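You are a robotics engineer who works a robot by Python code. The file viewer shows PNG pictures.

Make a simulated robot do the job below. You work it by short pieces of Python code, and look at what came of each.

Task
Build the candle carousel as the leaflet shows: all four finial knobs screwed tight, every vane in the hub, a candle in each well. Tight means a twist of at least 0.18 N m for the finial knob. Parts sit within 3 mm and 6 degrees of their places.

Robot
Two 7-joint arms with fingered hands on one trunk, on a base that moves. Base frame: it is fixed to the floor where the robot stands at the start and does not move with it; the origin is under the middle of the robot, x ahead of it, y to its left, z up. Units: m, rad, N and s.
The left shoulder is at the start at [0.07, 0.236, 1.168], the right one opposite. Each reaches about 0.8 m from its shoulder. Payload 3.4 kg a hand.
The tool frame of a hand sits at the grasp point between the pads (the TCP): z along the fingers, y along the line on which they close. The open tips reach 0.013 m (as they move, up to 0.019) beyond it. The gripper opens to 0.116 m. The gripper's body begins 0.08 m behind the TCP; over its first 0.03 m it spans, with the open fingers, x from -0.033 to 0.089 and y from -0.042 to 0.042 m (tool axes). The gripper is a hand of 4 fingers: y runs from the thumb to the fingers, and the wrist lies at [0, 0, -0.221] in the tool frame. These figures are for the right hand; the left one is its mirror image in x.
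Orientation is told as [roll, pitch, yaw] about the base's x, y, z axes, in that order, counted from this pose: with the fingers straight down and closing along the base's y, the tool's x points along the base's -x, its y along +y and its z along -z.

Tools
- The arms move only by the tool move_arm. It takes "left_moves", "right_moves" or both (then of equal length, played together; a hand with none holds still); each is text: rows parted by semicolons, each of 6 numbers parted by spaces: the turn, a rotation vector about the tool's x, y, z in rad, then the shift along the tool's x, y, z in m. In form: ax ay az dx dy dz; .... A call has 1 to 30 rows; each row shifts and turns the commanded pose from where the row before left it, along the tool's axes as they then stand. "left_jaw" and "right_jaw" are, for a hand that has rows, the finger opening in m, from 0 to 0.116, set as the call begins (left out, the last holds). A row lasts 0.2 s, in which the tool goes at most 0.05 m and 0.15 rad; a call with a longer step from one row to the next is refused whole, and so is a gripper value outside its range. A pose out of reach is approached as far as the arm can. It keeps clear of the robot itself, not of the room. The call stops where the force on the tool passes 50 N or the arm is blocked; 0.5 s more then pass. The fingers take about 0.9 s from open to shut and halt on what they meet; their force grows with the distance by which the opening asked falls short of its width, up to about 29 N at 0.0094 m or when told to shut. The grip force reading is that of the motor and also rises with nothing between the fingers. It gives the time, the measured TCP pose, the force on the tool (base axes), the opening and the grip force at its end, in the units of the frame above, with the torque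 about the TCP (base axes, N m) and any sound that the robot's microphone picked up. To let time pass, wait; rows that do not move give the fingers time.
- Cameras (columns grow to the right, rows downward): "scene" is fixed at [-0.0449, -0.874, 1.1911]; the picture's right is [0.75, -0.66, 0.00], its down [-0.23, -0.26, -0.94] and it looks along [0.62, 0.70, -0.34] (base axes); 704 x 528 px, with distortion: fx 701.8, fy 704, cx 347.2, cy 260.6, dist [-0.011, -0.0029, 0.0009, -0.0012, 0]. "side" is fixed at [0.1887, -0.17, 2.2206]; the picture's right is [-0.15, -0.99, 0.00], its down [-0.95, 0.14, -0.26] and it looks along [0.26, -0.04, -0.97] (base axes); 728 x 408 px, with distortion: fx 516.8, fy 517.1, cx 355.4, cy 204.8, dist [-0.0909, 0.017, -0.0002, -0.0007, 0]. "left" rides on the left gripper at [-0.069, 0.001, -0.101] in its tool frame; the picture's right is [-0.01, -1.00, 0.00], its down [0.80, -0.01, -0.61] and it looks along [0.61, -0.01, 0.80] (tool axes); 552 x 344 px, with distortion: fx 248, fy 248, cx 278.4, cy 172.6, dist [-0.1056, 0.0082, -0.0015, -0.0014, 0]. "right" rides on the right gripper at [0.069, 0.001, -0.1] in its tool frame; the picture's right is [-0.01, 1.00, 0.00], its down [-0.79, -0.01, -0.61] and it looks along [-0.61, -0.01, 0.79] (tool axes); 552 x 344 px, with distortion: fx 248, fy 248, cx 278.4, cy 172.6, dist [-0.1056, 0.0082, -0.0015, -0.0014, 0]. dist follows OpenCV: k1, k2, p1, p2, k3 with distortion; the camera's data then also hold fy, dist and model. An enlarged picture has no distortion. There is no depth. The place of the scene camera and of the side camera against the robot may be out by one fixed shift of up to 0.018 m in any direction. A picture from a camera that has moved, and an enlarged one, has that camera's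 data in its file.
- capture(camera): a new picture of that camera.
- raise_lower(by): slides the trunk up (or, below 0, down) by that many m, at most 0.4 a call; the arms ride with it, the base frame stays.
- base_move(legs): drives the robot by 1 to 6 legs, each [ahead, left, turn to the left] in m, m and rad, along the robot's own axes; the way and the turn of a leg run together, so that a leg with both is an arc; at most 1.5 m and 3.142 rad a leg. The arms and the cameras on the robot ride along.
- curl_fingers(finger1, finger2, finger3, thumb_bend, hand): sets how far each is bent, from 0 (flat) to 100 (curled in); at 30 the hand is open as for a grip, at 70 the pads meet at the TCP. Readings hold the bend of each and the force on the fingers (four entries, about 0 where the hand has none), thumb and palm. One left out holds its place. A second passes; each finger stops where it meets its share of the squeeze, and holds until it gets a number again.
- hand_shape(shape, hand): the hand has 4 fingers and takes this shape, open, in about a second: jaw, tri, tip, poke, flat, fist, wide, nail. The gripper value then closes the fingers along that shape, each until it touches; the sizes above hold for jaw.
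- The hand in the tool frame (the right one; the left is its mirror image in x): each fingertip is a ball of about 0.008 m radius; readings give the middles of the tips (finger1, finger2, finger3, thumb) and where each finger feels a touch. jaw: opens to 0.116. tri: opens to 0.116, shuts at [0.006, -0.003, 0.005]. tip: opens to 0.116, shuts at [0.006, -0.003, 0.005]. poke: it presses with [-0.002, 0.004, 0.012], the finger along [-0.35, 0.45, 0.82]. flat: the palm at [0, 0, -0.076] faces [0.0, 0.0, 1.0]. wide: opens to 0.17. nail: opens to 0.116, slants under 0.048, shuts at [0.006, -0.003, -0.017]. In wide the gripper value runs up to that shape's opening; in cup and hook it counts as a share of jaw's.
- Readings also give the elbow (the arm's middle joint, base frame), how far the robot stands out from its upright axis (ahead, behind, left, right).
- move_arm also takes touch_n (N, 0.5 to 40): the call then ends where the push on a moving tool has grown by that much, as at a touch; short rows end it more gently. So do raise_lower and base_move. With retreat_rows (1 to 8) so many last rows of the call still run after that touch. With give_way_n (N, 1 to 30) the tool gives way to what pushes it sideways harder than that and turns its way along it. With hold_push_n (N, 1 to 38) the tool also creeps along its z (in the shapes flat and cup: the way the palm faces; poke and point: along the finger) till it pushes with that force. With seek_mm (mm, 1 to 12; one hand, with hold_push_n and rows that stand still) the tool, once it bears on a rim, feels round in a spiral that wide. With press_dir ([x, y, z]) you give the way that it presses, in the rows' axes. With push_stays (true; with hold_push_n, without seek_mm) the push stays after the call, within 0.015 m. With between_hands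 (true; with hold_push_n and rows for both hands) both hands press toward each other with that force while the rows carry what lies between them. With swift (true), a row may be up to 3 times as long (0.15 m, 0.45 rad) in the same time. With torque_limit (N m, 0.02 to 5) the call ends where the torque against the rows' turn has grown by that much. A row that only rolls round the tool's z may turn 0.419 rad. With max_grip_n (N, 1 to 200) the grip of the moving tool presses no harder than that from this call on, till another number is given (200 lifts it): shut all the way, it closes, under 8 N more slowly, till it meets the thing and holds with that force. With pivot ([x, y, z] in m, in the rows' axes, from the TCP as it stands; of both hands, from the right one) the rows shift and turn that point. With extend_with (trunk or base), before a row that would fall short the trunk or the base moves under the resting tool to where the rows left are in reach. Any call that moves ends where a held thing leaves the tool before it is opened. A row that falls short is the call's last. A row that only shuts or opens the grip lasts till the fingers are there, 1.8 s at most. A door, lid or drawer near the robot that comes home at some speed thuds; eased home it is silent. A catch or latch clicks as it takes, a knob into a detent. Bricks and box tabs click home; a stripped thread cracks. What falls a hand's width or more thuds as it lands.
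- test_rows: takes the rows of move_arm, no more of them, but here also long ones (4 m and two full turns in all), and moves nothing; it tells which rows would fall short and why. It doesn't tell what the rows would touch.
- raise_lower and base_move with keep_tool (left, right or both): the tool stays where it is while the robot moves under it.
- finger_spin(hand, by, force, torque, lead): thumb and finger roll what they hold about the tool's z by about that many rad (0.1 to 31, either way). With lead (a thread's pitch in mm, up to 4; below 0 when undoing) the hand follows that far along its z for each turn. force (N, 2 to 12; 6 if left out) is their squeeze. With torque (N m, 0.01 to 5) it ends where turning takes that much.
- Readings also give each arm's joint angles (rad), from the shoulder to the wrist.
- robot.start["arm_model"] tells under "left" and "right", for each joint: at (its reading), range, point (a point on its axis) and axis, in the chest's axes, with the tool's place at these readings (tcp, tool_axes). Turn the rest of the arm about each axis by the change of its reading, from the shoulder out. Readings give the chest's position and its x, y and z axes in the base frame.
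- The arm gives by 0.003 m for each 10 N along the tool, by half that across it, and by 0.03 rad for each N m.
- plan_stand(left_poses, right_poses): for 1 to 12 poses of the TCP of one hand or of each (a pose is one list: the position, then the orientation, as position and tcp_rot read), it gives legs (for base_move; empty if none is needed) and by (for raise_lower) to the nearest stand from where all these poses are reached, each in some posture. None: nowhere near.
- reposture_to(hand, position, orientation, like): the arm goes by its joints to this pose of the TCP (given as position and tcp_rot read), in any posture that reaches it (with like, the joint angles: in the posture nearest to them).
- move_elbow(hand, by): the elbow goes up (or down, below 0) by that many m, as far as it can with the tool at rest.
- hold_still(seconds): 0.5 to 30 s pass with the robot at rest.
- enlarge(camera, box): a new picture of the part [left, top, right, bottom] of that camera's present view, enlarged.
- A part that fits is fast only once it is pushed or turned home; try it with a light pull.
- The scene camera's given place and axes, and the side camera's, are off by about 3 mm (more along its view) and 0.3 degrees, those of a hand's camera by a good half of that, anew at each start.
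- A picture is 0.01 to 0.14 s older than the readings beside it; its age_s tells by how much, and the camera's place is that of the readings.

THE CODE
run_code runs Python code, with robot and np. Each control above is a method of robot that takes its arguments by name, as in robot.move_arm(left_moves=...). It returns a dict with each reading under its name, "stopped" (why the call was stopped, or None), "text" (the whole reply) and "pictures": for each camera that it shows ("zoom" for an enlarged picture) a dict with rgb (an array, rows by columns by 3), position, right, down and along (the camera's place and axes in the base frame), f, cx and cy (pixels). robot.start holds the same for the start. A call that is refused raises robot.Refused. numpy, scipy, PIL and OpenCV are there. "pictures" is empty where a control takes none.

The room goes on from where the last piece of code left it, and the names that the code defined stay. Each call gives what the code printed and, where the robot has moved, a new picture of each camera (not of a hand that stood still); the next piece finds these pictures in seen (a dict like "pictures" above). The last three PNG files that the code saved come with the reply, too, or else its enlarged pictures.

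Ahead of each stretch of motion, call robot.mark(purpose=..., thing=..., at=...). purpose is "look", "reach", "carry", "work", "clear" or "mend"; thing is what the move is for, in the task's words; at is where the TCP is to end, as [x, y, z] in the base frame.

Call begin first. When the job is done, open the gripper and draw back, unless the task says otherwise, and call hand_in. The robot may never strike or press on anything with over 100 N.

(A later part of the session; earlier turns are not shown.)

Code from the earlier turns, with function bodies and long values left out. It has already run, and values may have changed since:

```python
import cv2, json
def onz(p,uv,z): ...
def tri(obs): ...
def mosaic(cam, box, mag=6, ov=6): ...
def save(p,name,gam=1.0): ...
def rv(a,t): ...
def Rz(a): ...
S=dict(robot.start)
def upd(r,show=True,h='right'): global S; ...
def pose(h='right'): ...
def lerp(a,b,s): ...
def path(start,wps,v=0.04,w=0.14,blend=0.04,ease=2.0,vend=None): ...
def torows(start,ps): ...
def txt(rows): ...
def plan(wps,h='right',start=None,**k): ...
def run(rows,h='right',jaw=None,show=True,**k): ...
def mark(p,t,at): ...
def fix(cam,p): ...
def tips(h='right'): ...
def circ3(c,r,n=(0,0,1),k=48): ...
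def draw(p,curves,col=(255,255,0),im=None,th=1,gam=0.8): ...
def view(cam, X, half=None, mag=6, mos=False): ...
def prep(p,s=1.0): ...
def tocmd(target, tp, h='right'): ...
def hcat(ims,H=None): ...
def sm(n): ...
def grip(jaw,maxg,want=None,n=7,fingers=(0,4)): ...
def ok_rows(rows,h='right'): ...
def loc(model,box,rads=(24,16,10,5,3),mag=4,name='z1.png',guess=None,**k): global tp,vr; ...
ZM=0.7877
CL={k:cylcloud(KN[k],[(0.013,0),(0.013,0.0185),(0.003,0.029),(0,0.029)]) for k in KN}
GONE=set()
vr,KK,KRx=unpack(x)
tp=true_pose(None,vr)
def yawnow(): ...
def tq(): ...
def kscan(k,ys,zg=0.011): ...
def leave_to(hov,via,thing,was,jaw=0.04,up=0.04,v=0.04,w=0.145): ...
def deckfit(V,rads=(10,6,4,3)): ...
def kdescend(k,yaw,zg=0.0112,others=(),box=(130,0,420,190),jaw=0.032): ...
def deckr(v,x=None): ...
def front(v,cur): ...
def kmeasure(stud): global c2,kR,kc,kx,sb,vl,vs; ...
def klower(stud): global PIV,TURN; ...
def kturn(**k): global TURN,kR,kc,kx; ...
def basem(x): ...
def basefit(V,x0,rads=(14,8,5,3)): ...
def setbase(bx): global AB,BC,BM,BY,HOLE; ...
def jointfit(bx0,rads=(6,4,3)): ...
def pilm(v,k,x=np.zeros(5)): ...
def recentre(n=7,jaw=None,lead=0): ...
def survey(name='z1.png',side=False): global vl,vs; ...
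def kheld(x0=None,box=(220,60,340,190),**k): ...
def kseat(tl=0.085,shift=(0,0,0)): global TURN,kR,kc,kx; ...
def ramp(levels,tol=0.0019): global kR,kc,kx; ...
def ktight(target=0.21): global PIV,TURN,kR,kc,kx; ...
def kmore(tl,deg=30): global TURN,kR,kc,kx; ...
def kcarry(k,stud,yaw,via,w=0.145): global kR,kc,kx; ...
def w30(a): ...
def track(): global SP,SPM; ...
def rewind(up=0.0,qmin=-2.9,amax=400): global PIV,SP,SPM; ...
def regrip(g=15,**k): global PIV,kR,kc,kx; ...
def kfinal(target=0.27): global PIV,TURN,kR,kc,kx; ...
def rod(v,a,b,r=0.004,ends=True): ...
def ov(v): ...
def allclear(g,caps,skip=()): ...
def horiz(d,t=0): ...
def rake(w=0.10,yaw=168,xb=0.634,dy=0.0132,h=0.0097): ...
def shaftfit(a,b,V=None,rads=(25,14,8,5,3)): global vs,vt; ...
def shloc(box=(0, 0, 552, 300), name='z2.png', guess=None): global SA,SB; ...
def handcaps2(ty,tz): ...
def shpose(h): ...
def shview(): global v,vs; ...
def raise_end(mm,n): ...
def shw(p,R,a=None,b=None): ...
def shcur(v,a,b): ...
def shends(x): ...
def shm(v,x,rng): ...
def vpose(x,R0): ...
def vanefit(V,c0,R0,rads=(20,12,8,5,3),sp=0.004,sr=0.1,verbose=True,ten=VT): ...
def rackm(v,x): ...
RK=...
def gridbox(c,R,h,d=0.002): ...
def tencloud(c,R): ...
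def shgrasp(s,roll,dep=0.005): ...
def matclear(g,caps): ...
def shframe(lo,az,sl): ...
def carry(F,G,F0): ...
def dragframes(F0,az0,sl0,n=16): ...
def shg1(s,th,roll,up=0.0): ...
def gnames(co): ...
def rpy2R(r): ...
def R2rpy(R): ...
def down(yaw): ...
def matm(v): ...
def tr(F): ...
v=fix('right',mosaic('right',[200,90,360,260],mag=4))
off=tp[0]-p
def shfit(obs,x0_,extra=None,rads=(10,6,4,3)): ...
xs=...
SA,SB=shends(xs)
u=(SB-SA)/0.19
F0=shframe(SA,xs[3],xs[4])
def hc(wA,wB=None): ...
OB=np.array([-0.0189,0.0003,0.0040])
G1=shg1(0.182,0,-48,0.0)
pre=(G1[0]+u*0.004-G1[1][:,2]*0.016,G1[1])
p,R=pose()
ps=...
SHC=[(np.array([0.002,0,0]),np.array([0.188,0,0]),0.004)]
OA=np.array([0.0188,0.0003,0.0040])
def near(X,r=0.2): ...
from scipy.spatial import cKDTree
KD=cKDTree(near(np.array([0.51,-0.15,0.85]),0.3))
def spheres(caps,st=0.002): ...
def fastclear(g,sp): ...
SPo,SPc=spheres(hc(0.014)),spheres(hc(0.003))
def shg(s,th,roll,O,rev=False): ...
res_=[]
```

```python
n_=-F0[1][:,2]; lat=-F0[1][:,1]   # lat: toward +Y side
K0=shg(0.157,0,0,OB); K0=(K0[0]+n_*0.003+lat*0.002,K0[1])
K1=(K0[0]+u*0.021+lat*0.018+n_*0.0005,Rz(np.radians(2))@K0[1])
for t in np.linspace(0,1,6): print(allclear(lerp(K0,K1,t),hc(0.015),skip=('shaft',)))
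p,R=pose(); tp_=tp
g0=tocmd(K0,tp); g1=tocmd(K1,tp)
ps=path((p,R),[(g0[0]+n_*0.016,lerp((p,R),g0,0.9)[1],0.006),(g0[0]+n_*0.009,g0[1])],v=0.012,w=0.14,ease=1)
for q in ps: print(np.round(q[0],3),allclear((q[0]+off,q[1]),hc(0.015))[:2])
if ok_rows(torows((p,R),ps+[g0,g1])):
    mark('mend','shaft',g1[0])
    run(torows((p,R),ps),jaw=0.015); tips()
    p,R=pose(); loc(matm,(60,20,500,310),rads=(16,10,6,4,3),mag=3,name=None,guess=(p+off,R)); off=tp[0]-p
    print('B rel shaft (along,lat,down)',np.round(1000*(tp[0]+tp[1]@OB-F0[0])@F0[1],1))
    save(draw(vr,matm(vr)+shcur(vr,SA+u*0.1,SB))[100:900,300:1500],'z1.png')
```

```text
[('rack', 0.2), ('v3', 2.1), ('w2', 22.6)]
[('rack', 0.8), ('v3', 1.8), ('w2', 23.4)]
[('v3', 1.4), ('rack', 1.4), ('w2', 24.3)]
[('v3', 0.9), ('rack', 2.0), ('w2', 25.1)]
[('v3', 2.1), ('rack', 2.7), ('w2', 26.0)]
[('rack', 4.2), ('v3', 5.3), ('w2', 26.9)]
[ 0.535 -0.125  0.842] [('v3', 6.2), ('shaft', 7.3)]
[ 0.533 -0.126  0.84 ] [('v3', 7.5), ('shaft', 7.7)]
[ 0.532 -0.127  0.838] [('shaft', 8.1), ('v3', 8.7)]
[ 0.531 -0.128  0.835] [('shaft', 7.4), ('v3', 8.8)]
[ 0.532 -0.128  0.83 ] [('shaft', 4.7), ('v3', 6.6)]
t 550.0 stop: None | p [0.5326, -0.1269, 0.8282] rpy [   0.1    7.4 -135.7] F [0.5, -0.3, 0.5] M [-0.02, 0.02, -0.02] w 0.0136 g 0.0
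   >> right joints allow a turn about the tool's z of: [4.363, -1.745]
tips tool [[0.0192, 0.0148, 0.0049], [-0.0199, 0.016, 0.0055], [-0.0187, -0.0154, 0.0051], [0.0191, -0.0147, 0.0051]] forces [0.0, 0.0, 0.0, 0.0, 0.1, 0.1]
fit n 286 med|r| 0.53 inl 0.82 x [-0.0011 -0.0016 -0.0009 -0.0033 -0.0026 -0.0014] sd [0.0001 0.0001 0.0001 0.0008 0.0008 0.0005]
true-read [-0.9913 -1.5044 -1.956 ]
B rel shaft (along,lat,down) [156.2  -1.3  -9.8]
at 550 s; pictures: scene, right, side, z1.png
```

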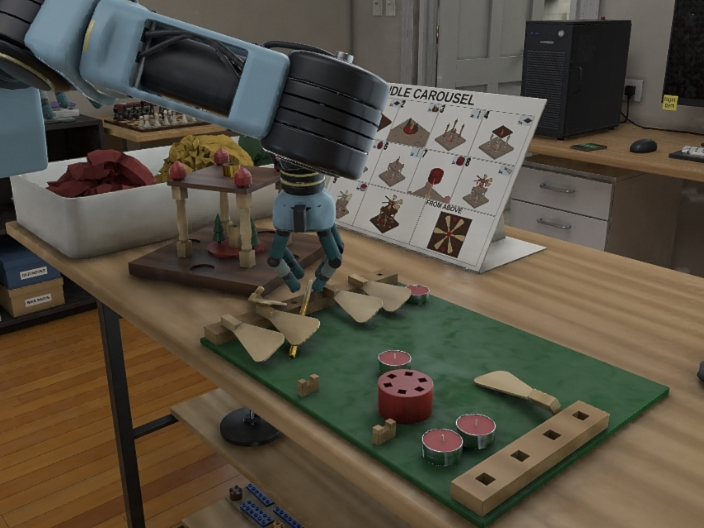

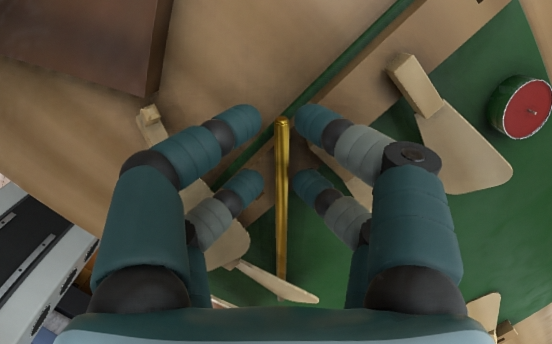

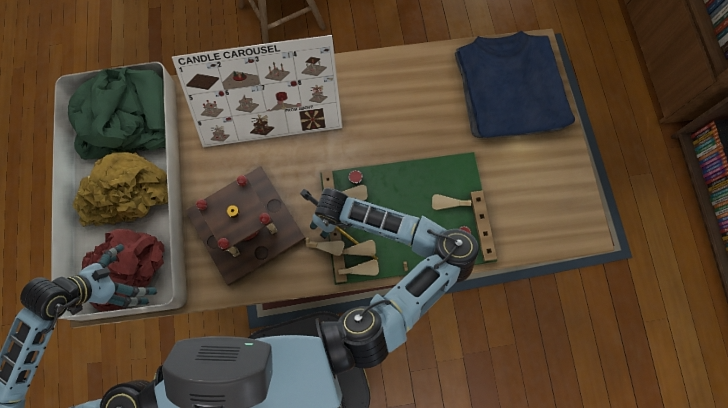

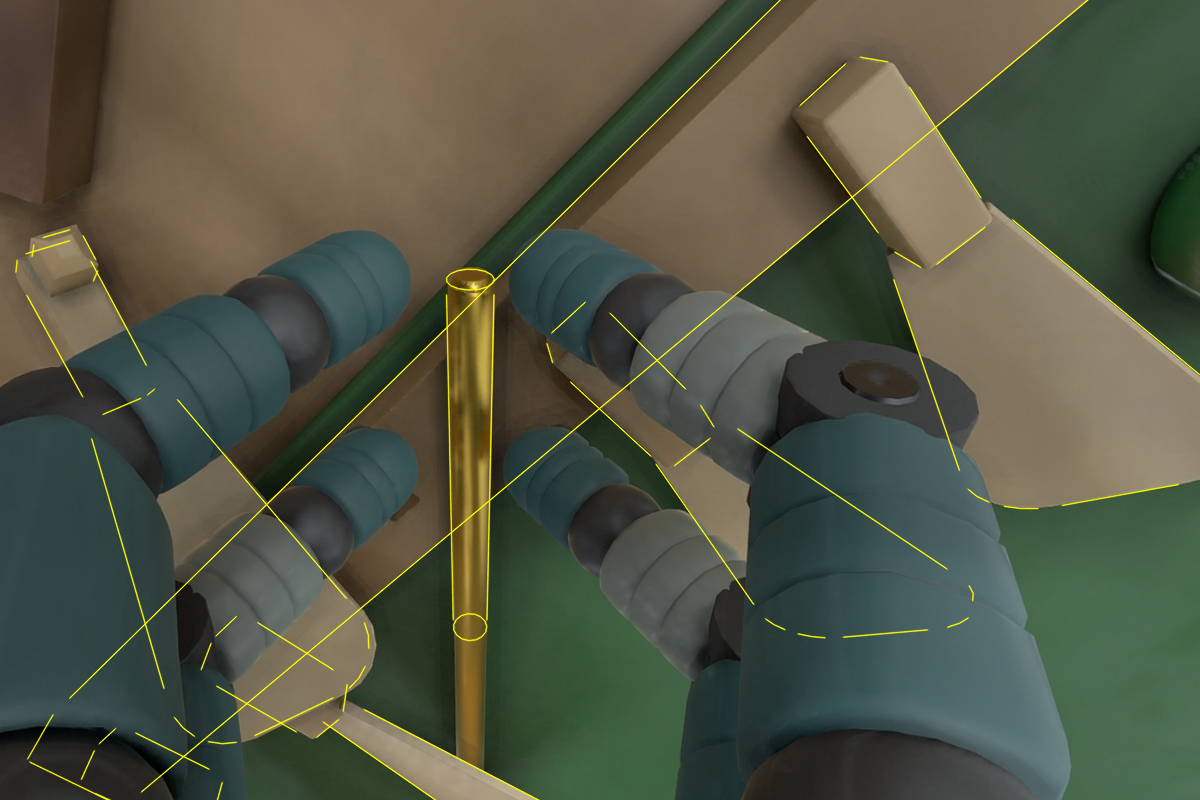

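```python
K0=(K0[0]+n_*0.0003,K0[1])
g0=tocmd(K0,tp); g1=tocmd(K1,tp)
rows=plan([(g0[0],g0[1],0.002),(g0[0]+lat*0.009+u*0.005,g0[1],0.004),g1],v=0.0035,w=0.05,ease=1); print(len(rows))
run(rows,touch_n=6); tips()
p,R=pose(); loc(matm,(60,20,500,310),rads=(16,10,6,4,3),mag=3,name=None,guess=(p+off,R)); off=tp[0]-p
vs=view('scene',np.array([0.47,-0.17,0.81]),half=(70,55)); prep(vs)
vt=view('side',np.array([0.47,-0.18,0.81]),half=(45,45)); prep(vt)
save(hcat([draw(q,front(q,shcur(q,SA+u*(0.07 if q is vr else 0),SB)),gam=0.7) for q in (vs,vr)],600),'z1.png'); save(draw(vt,shcur(vt,SA,SB)),'z2.png')
```

```text
11
t 552.6 stop: None | p [0.5356, -0.0991, 0.8252] rpy [  -0.5    6.8 -134.4] F [-0.2, -0.1, -0.3] M [-0.02, 0.0, 0.01] w 0.0137 g 0.0
   >> right joints allow a turn about the tool's z of: [4.887, -1.745]
tips tool [[0.0192, 0.0148, 0.0049], [-0.0199, 0.016, 0.0055], [-0.0187, -0.0154, 0.0051], [0.0191, -0.0147, 0.0051]] forces [0.0, 0.2, 0.0, 0.1, 0.0, 0.1]
fit n 208 med|r| 0.72 inl 0.76 x [ 0.0004  0.0016 -0.0005 -0.0039 -0.0031  0.    ] sd [0.0002 0.0002 0.0002 0.0013 0.0011 0.0008]
true-read [-0.239  -0.357  -2.4277]
at 553 s; pictures: scene, right, side, z1.png, z2.png
```

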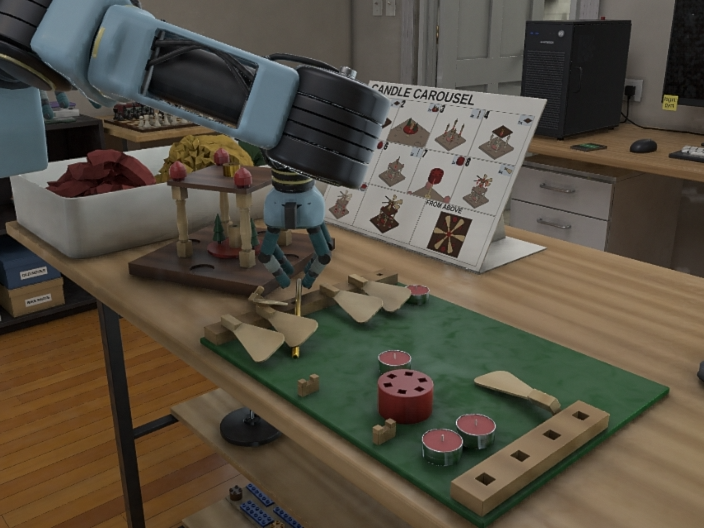

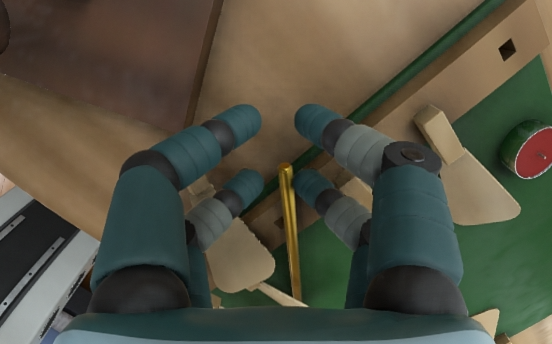

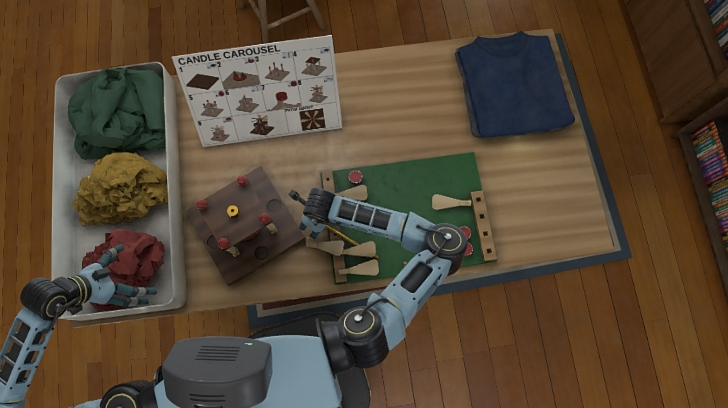

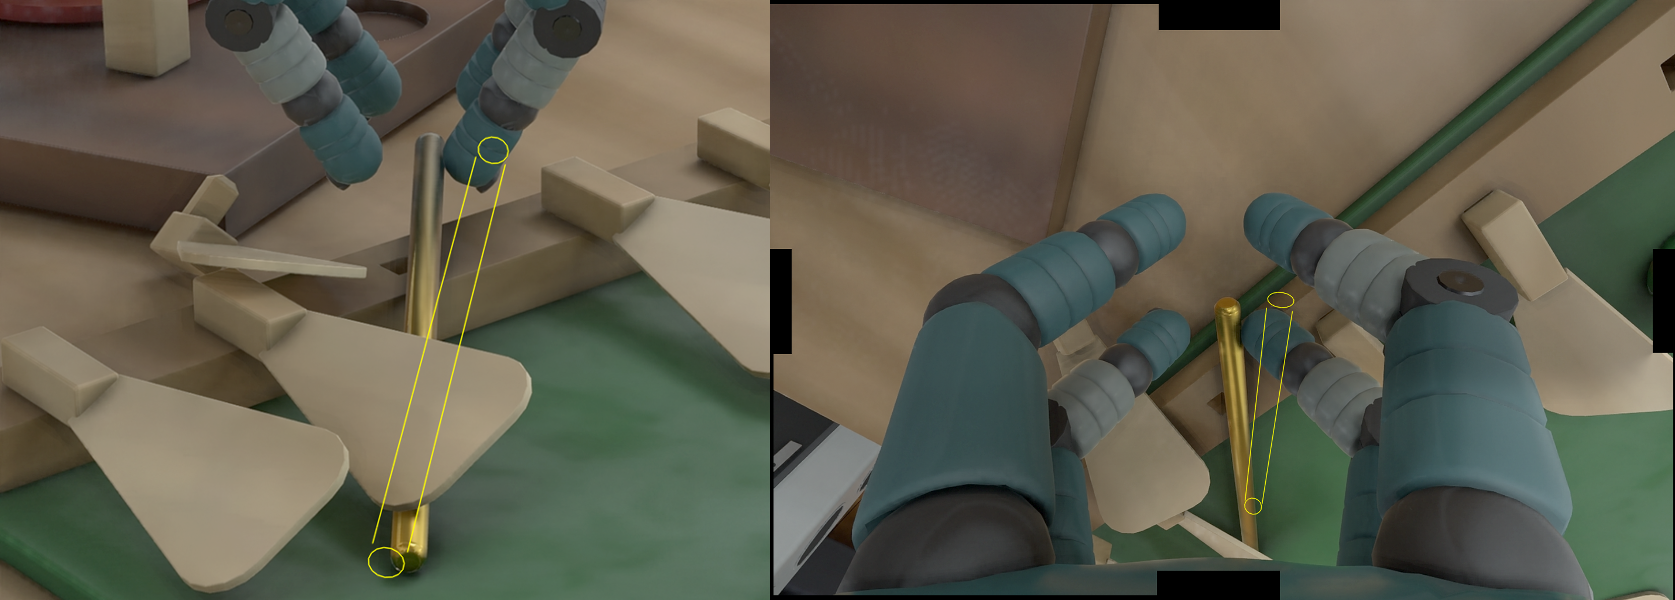

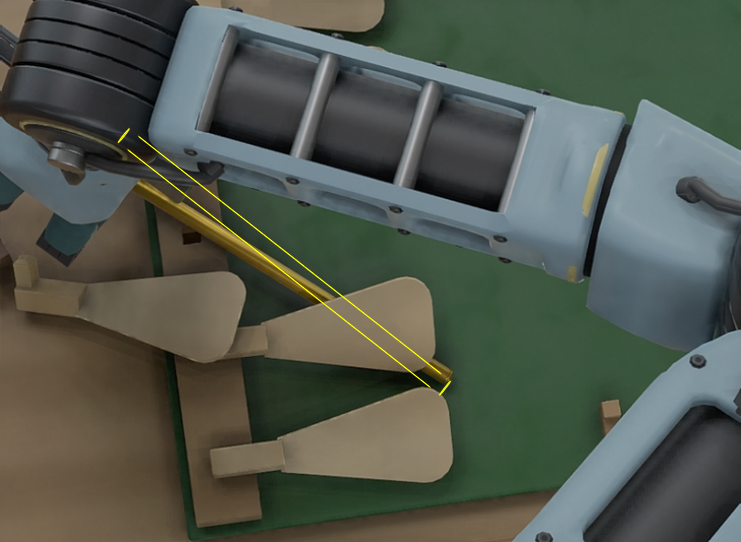

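```python
sc=vs['rgb'].shape[0]/600; sr_=vr['rgb'].shape[0]/600
e0=np.ravel(onz(vs,(410*sc,560*sc),ZM+0.004)); e1,r=tri([(vs,(429*sc,143*sc)),(vr,((1227-770)*sr_,303*sr_))]); print(e0,e1,r,np.linalg.norm(e1-e0))
uu=(e1-e0)/np.linalg.norm(e1-e0); x0_=np.r_[e1,np.arctan2(uu[1],uu[0]),np.arcsin(uu[2])]
xs=shfit([(vs,[(0.003,0.018),(0.10,0.186)],[]),(vr,[(0.07,0.17)],[]),(vt,[(0.002,0.012),(0.07,0.15)],[0])],x0_,extra=lambda x:[(shends(x)[0][2]-ZM-0.0037)/0.0005])
SA,SB=shends(xs); u=(SB-SA)/0.19; F0=shframe(SA,xs[3],xs[4]); print(SA,SB,np.degrees(xs[3:]),'edge at s',(-0.1578-SA[1])/u[1], 'height there',SA[2]+u[2]*(-0.1578-SA[1])/u[1]-RK[2])
print('B rel shaft (along,lat,down)',np.round(1000*(tp[0]+tp[1]@OB-F0[0])@F0[1],1))
for s in (0.16,0.163,0.166):
    print(s,[(roll,)+tuple(allclear(shgrasp(s,roll,0.004),hc(0.012),skip=('shaft',))[:2]) for roll in(-10,0,10)])
print([ (s,allclear(shg(s,0,0,OB),hc(0.014),skip=('shaft',))[:2]) for s in (0.17,0.175,0.18)])
save(hcat([draw(q,front(q,shcur(q,SA+u*(0.07 if q is vr else 0),SB)+(matm(q) if q is vr else [])),gam=0.7) for q in (vs,vr)],620),'z1.png')
```

```text
[ 0.4127 -0.2531  0.7917] [ 0.5327 -0.1066  0.816 ] [0.0003 0.0003] 0.1909532420263146
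fit n 143 med|r| 0.25 inl 0.97 x [ 0.5327 -0.1067  0.8169  0.8814  0.1348] sd [0.0002 0.0003 0.0009 0.0006 0.0055]
[ 0.413  -0.252   0.7914] [ 0.5327 -0.1067  0.8169] [50.5026  7.7221] edge at s 0.12323731438781355 height there 0.004633384438302968
B rel shaft (along,lat,down) [179.1  -3.9  -1.1]
0.16 [(-10, ('rack', -5.0), ('w2', 3.3)), (0, ('rack', -2.6), ('v3', 3.3)), (10, ('rack', -5.0), ('v3', 0.4))]
0.163 [(-10, ('rack', -4.5), ('w2', 5.1)), (0, ('rack', -2.2), ('v3', 5.2)), (10, ('rack', -4.6), ('v3', 2.4))]
0.166 [(-10, ('rack', -4.1), ('w2', 7.0)), (0, ('rack', -1.8), ('v3', 7.4)), (10, ('rack', -4.3), ('v3', 4.1))]
[(0.17, [('v3', 1.1), ('rack', 1.3)]), (0.175, [('v3', 1.1), ('rack', 1.9)]), (0.18, [('rack', 3.4), ('v3', 3.4)])]
at 553 s; pictures: z1.png
```

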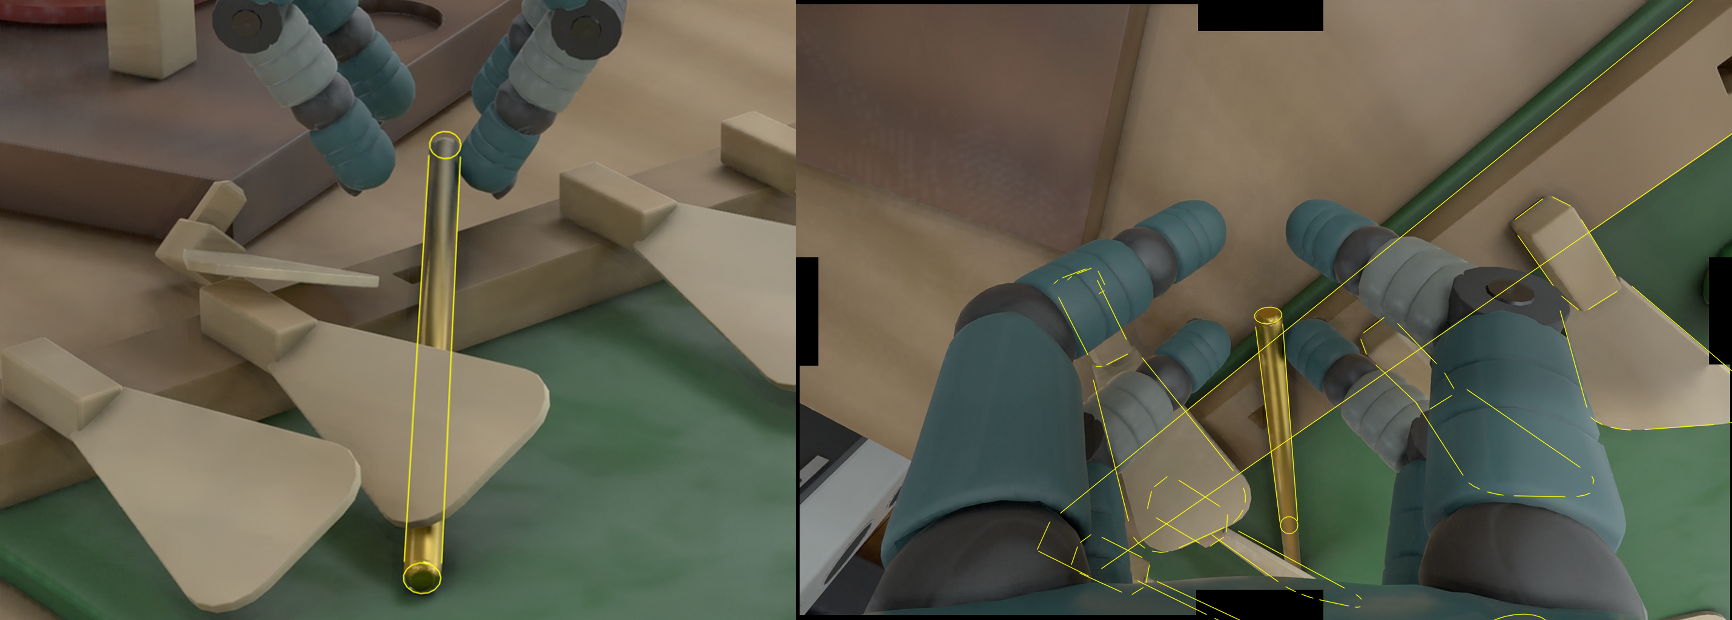

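```python
Bw=tp[0]+tp[1]@OB
Ft=shframe(SA,xs[3]+np.radians(1.0),np.radians(7.5))
tgt=(np.r_[Bw[:2]-lat[:2]*0.001,0.8144]-Ft[1]@OB,Ft[1]); print(Bw, allclear(tgt,hc(0.014),skip=('shaft',)))
g=tocmd(tgt,tp); p,R=pose()
run(torows((p,R),[lerp((p,R),g,s) for s in sm(3)]))
p,R=pose(); loc(matm,(60,20,500,310),rads=(10,6,4,3),mag=3,name=None,guess=(p+off,R)); off=tp[0]-p; print('B world',tp[0]+tp[1]@OB)
vs=view('scene',tp[0]+tp[1]@OB,half=(30,25)); save((255*(vs['rgb']/255.)**0.7).astype(np.uint8),'z1.png')
TW=tp[0]+np.array(S['right_fingertips'])@tp[1].T
save(cv2.resize(draw(vs,[circ3(t,0.008,vs['along'],k=32) for t in TW[1:3]]+[circ3(SA+u*0.179-[0,0,0.001],0.004,u,k=24),circ3(SB-[0,0,0.001],0.004,u,k=24)],gam=0.7),None,fx=2,fy=2),'z1.png')
```

```text
[ 0.5228 -0.1127  0.8166] [('rack', 2.8), ('v3', 4.2), ('base', 25.2)]
t 553.6 stop: None | p [0.535, -0.098, 0.8236] rpy [  -0.3    7.8 -128.3] F [0.3, -0.6, 0.0] M [0.01, 0.0, 0.02] w 0.0137 g 0.1
   >> right joints allow a turn about the tool's z of: [5.061, -1.571]
fit n 170 med|r| 0.78 inl 0.68 x [-0.0005  0.0002  0.0001 -0.0029 -0.0051  0.0014] sd [0.0003 0.0002 0.0002 0.0014 0.0012 0.0009]
true-read [-0.1153 -0.4747 -2.3552]
B world [ 0.5239 -0.113   0.8147]
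at 554 s; pictures: scene, right, side, z1.png
```

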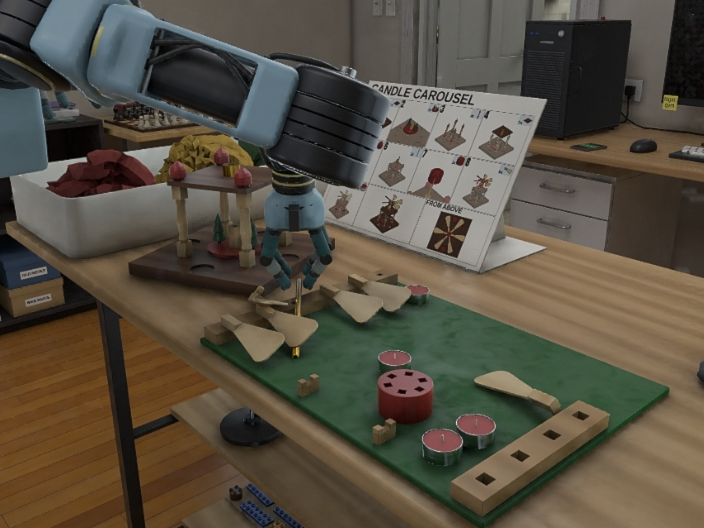

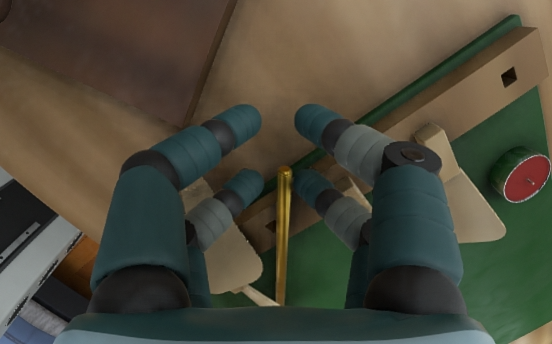

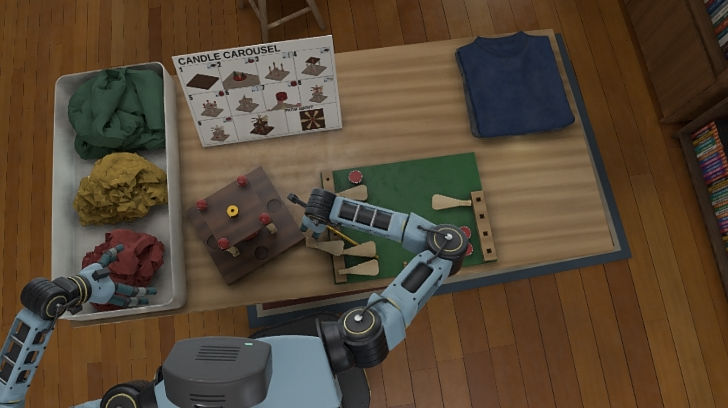

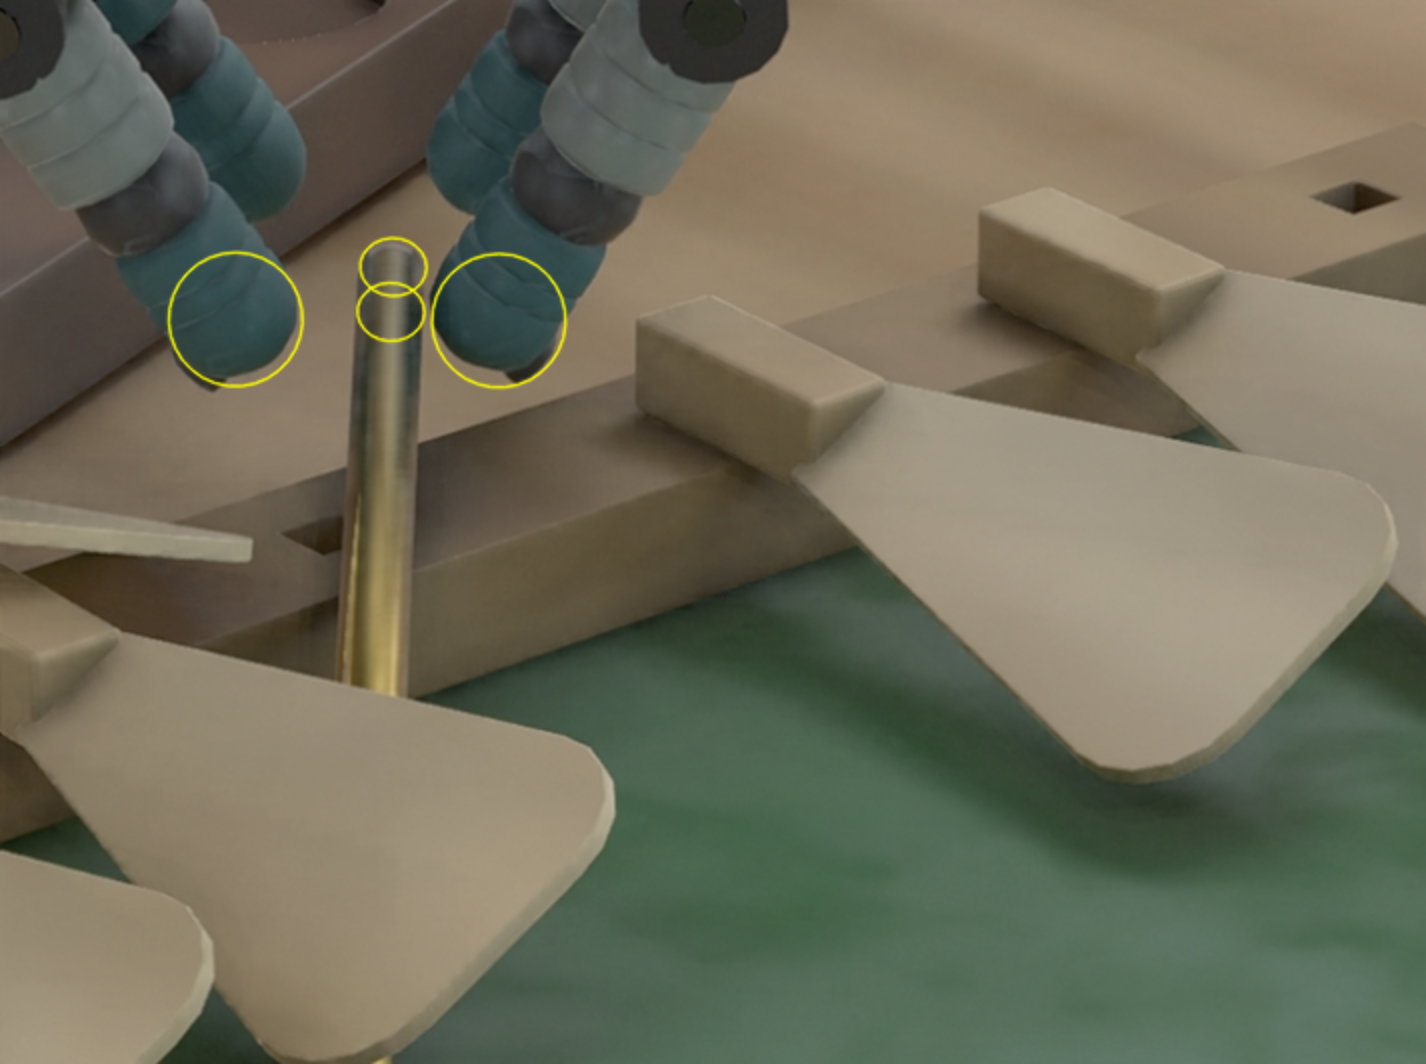

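```python
p,R=pose()
run(torows((p,R),[(p-[0,0,0.0007],R),(p-[0,0,0.0014],R)]))
grip(0.0,8,want=4.5,fingers=(1,2),n=5); print(S.get('right_touch'),S.get('right_mean force'))
def pinchview():
    global vs,v
    p,R=pose(); vs=view('scene',p+off+R@OB,half=(22,22)); v=fix('right',mosaic('right',[225,130,335,240],mag=6))
    save(hcat([(255*(q['rgb']/255.)**0.7).astype(np.uint8) for q in(vs,v)],700),'z1.png')
pinchview()
```

```text
t 554.3 stop: None | p [0.5344, -0.0982, 0.8219] rpy [  -0.3    7.8 -128.3] F [0.2, -0.4, 0.0] M [-0.02, 0.0, 0.04] w 0.0137 g 0.0
   >> right joints allow a turn about the tool's z of: [5.061, -1.571]
t 555.8 stop: None | p [0.5344, -0.0989, 0.8223] rpy [  -0.3    7.8 -128.3] F [0.4, 1.0, -0.3] M [0.01, 0.03, -0.02] w 0.0001 g 8.0
   >> right joints allow a turn about the tool's z of: [5.061, -1.571]
tips tool [[0.0195, 0.0072, 0.004], [-0.0186, 0.0101, 0.0049], [-0.0191, -0.0092, 0.0054], [0.0196, -0.0042, 0.0042]] forces [0.0, 8.2, 8.2, 0.0, 0.0, 0.1]
[None, [-0.0193, 0.0035, 0.0043], [-0.0176, -0.0039, 0.004], None] [0.02, 0.0, -0.05]
at 556 s; pictures: scene, right, side, z1.png
```

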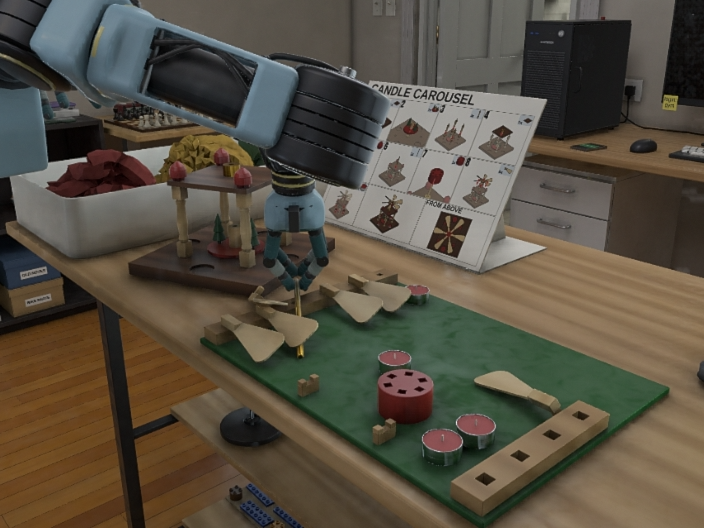

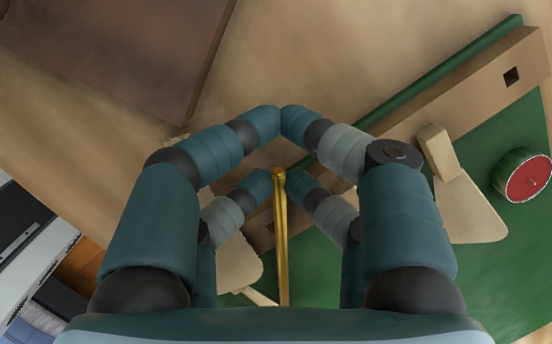

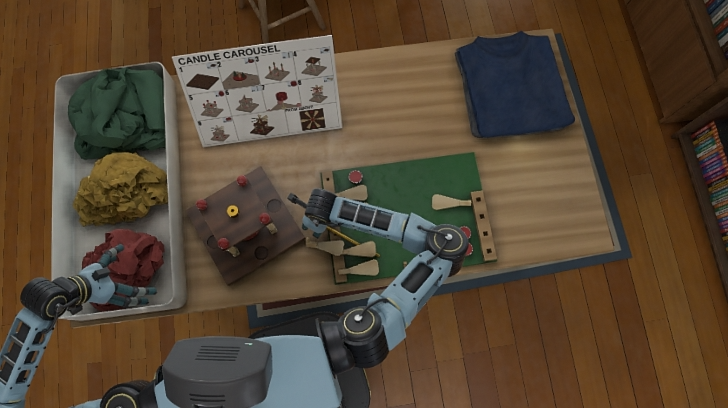

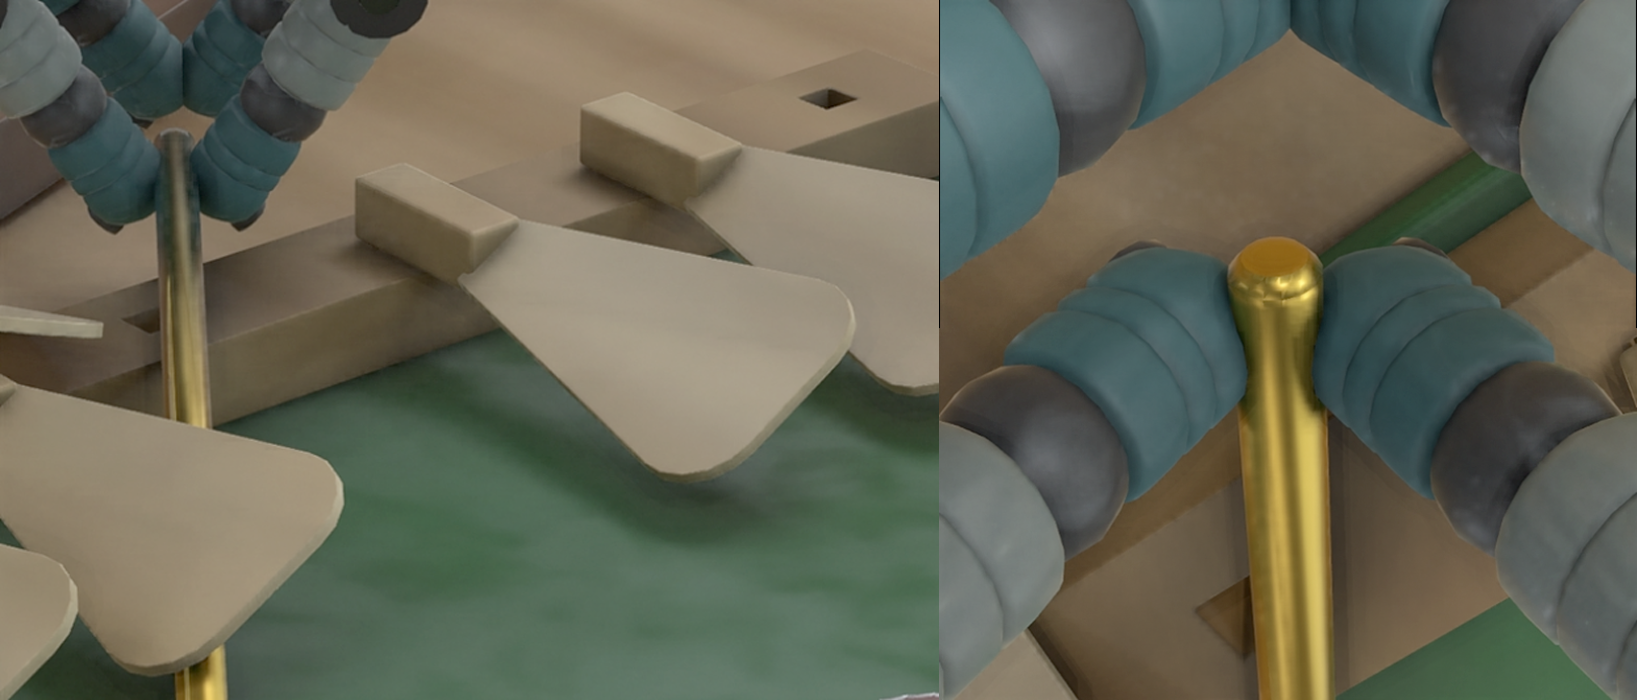

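```python
def touchavg(n=12):
    T=[];Fg=[]
    for i in range(n):
        r=robot.capture(camera='side')
        if 'right_touch' not in r: return None
        T.append([t if t is not None else [np.nan]*3 for t in r['right_touch']]); Fg.append(r['right_fingertips'])
    T=np.array(T,float); print('touch mm',np.round(1000*T.mean(0),2).tolist(),'sd',np.round(1000*np.nanmean(T.std(0)),2)); print('tips',np.round(1000*np.mean(Fg,0),1).tolist(), r['clock']); return T.mean(0)
r=robot.capture(camera='side'); print([k for k in r]); 
touchavg()
```

```text
['stopped', 'text', 'taken', 'pictures']
at 556 s; pictures: none, as the robot has not moved
```

```python
def touchavg(n=5):
    T=[];Fg=[]
    for i in range(n):
        r=upd(robot.hold_still(seconds=0.5),False)
        if 'right_touch' not in r: print('no touch'); return None
        T.append([t if t is not None else [np.nan]*3 for t in r['right_touch']]); Fg.append(r['right_fingertips'])
    T=np.array(T,float); print('touch mm',np.round(1000*T.mean(0),2).tolist(),'sd',np.round(1000*np.nanmean(T.std(0)),2)); print('tips',np.round(1000*np.mean(Fg,0),1).tolist(), r['right_finger forces']); return T.mean(0)
T=touchavg(5)
p,R=pose()
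vs=view('scene',np.array([0.47,-0.17,0.81]),half=(70,55)); prep(vs)
vt=view('side',np.array([0.47,-0.18,0.81]),half=(45,45)); prep(vt)
loc(matm,(60,20,500,310),rads=(10,6,4,3),mag=3,name=None,guess=(p+off,R)); off=tp[0]-p
xs=shfit([(vs,[(0.003,0.012),(0.10,0.165)],[]),(vr,[(0.07,0.165)],[]),(vt,[(0.002,0.008),(0.07,0.14)],[0])],xs+[-0.002,0.002,-0.0005,0.035,-0.003],rads=(20,12,6,4,3),extra=lambda x:[(shends(x)[0][2]-ZM-0.0037)/0.0003])
SA,SB=shends(xs); u=(SB-SA)/0.19; F0=shframe(SA,xs[3],xs[4]); print(SA,SB,np.degrees(xs[3:]),'edge at s',(-0.1578-SA[1])/u[1], 'height there',SA[2]+u[2]*(-0.1578-SA[1])/u[1]-RK[2])
print('B rel shaft (along,lat,down)',np.round(1000*(tp[0]+tp[1]@OB-F0[0])@F0[1],1))
save(hcat([draw(q,front(q,shcur(q,SA+u*(0.07 if q is vr else 0),SB)),gam=0.7) for q in (vs,vr)],620),'z1.png')
```

```text
touch mm [[nan, nan, nan], [-19.22, 4.2, 3.96], [-17.86, -3.94, 4.06], [nan, nan, nan]] sd 0.31
tips [[19.5, 7.2, 4.0], [-18.6, 10.1, 4.9], [-19.1, -9.2, 5.4], [19.6, -4.2, 4.2]] [0.0, 8.2, 8.2, 0.0, 0.1, 0.0]
fit n 181 med|r| 0.62 inl 0.82 x [-0.0004  0.0009 -0.0005 -0.0047 -0.0058  0.0016] sd [0.0003 0.0002 0.0002 0.0015 0.0013 0.0008]
true-read [ 0.144  -0.174  -2.8293]
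fit n 138 med|r| 0.43 inl 0.99 x [ 0.5296 -0.1047  0.8159  0.9344  0.1295] sd [0.0002 0.0003 0.0011 0.0006 0.0059]
[ 0.4176 -0.2562  0.7914] [ 0.5296 -0.1047  0.8159] [53.5363  7.4184] edge at s 0.12336679505749125 height there 0.0039666832671366725
B rel shaft (along,lat,down) [179.    0.4   1.6]
at 558 s; pictures: scene, side, z1.png
```

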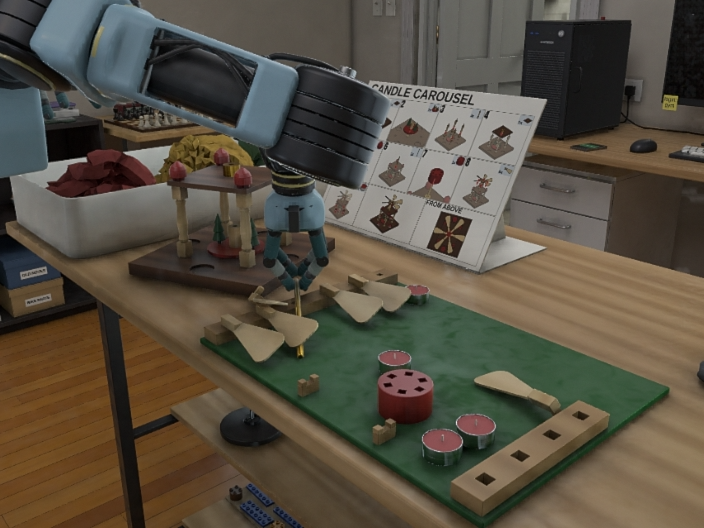

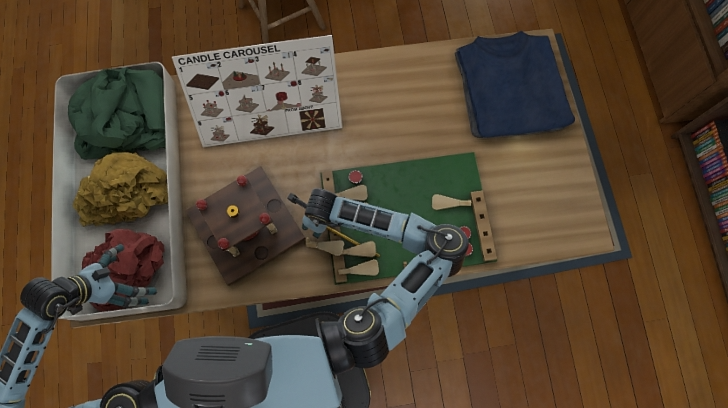

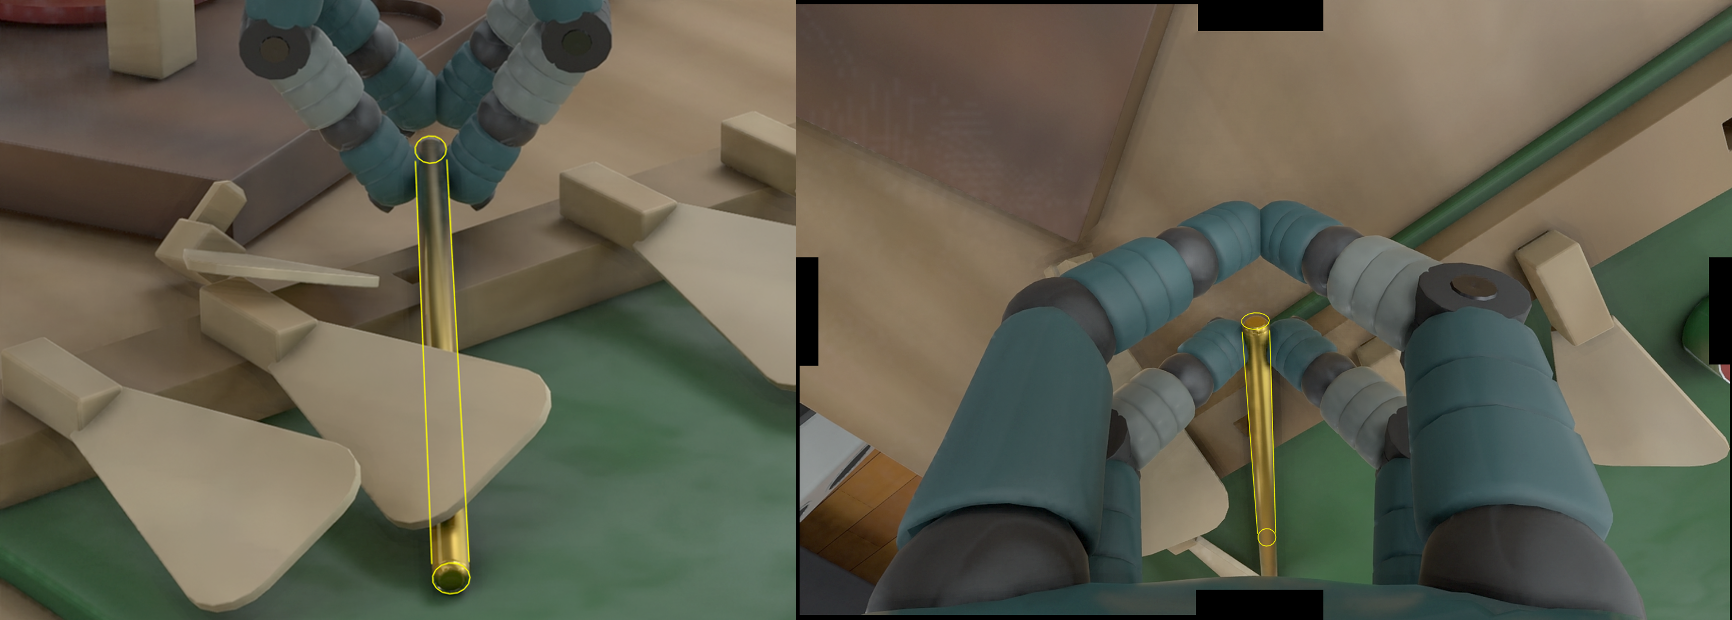

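```python
def loz(sl): return ZM+max(0.004*np.cos(sl)-0.001*np.sin(sl),0.003*np.cos(sl))
def fr(xy,az,sl,spin=0,up=0):
    sl=np.radians(sl); f=shframe([xy[0],xy[1],loz(sl)+up],np.radians(az),sl); return f[0],f[1]@rv([1,0,0],np.radians(spin))
az0=np.degrees(xs[3]); sl0=np.degrees(xs[4]); L0=SA[:2].copy(); L1=np.array([0.474,-0.203])
from scipy.interpolate import PchipInterpolator as PC
tk=[0,0.12,0.3,0.45,0.7,1.0]
fd=PC(tk,[0,0.18,0.65,0.95,1,1]); fs=PC(tk,[sl0,11,20,32,60,90]); fa=PC(tk,[az0,az0,az0,az0+2,66,75]); fp=PC(tk,[0,0,0,3,18,39]); fu=PC(tk,[0,0,0.0003,0.001,0.003,0.005])
def frt(t): return fr(L0+(L1-L0)*fd(t),fa(t),fs(t),fp(t),fu(t))
p,R=pose()
def cmd(F): 
    g=carry(F,tp,F0); return (g[0]+(p-tp[0]),g[1]@tp[1].T@R)
for t in np.linspace(0,1,21):
    F=frt(t); g=carry(F,tp,F0); print(round(t,2),np.round(F[0],3),np.round(g[0],3),allclear(g,hc(0.0,0.003),skip=('shaft',))[:1],allclear(F,SHC,skip=('shaft',))[:2])
print(g[1])
print(robot.test_rows(right_moves=txt(torows((p,R),[cmd(frt(t)) for t in np.linspace(0,1,21)[1:]])))['text'])
```

```text
0.0 [ 0.418 -0.256  0.792] [ 0.535 -0.099  0.82 ] [('rack', 3.7)] [('rack', 0.1), ('v1', 1.9)]
0.05 [ 0.421 -0.253  0.792] [ 0.538 -0.096  0.824] [('rack', 8.6)] [('rack', 2.2), ('v1', 2.5)]
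0.1 [ 0.426 -0.249  0.791] [ 0.542 -0.093  0.829] [('rack', 14.7)] [('v1', 3.7), ('rack', 4.4)]
0.15 [ 0.431 -0.243  0.791] [ 0.547 -0.088  0.836] [('rack', 22.0)] [('v1', 6.2), ('rack', 6.6)]
0.2 [ 0.439 -0.236  0.791] [ 0.553 -0.083  0.843] [('v3', 31.0)] [('rack', 8.5), ('v1', 9.6)]
0.25 [ 0.447 -0.228  0.791] [ 0.559 -0.077  0.852] [('v3', 40.4)] [('rack', 10.1), ('v1', 13.3)]
0.3 [ 0.454 -0.222  0.791] [ 0.565 -0.073  0.862] [('deck', 49.3)] [('rack', 11.5), ('v1', 15.9)]
0.35 [ 0.461 -0.215  0.791] [ 0.568 -0.07   0.873] [('deck', 44.8)] [('rack', 12.7), ('v1', 18.8)]
0.4 [ 0.468 -0.209  0.792] [ 0.569 -0.067  0.885] [('deck', 43.3)] [('rack', 13.6), ('v1', 22.0)]
0.45 [ 0.471 -0.206  0.792] [ 0.566 -0.069  0.899] [('deck', 47.4)] [('rack', 15.6), ('w2', 23.5)]
0.5 [ 0.472 -0.205  0.792] [ 0.558 -0.074  0.913] [('deck', 58.7)] [('rack', 18.8), ('w2', 23.3)]
0.55 [ 0.473 -0.204  0.792] [ 0.548 -0.081  0.928] [('deck', 67.2)] [('rack', 22.0), ('w2', 23.1)]
0.6 [ 0.474 -0.203  0.792] [ 0.536 -0.09   0.942] [('deck', 77.8)] [('v1', 22.6), ('w2', 23.3)]
0.65 [ 0.474 -0.203  0.792] [ 0.525 -0.102  0.954] [('deck', 94.5)] [('v1', 21.4), ('w2', 24.4)]
0.7 [ 0.474 -0.203  0.792] [ 0.515 -0.115  0.965] [('knobs', 113.1)] [('v1', 20.2), ('w2', 25.9)]
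0.75 [ 0.474 -0.203  0.792] [ 0.506 -0.129  0.973] [('knobs', 130.1)] [('v1', 19.0), ('w2', 27.6)]
0.8 [ 0.474 -0.203  0.792] [ 0.498 -0.143  0.979] [('v1', 129.8)] [('v1', 17.8), ('w2', 29.6)]
0.85 [ 0.474 -0.203  0.793] [ 0.491 -0.158  0.984] [('v1', 128.0)] [('v1', 16.7), ('w2', 31.7)]
0.9 [ 0.474 -0.203  0.793] [ 0.485 -0.174  0.988] [('v1', 126.6)] [('v1', 15.7), ('w2', 33.8)]
0.95 [ 0.474 -0.203  0.793] [ 0.48 -0.19  0.99] [('v1', 125.6)] [('v1', 14.7), ('w2', 35.8)]
1.0 [ 0.474 -0.203  0.793] [ 0.476 -0.205  0.991] [('cA', 123.3)] [('v1', 13.8), ('w2', 37.4)]
[[ 0.0294  0.9157 -0.4007]
 [ 0.0049  0.4008  0.9162]
 [ 0.9996 -0.029   0.0073]]
right hand would fall short: row 20 (row 20: joint 6, 7 at its end (1 is at the shoulder); short by 0.004 m and 0.017 rad; another posture of the arm reaches the last pose; with extend_with the robot looks for a place from which the rows are in reach)
right fingertips at the last pose, as now bent (base frame): [[0.482, -0.197, 1.012], [0.483, -0.195, 0.974], [0.466, -0.203, 0.975], [0.472, -0.202, 1.013]]
at 558 s; pictures: scene, side
```

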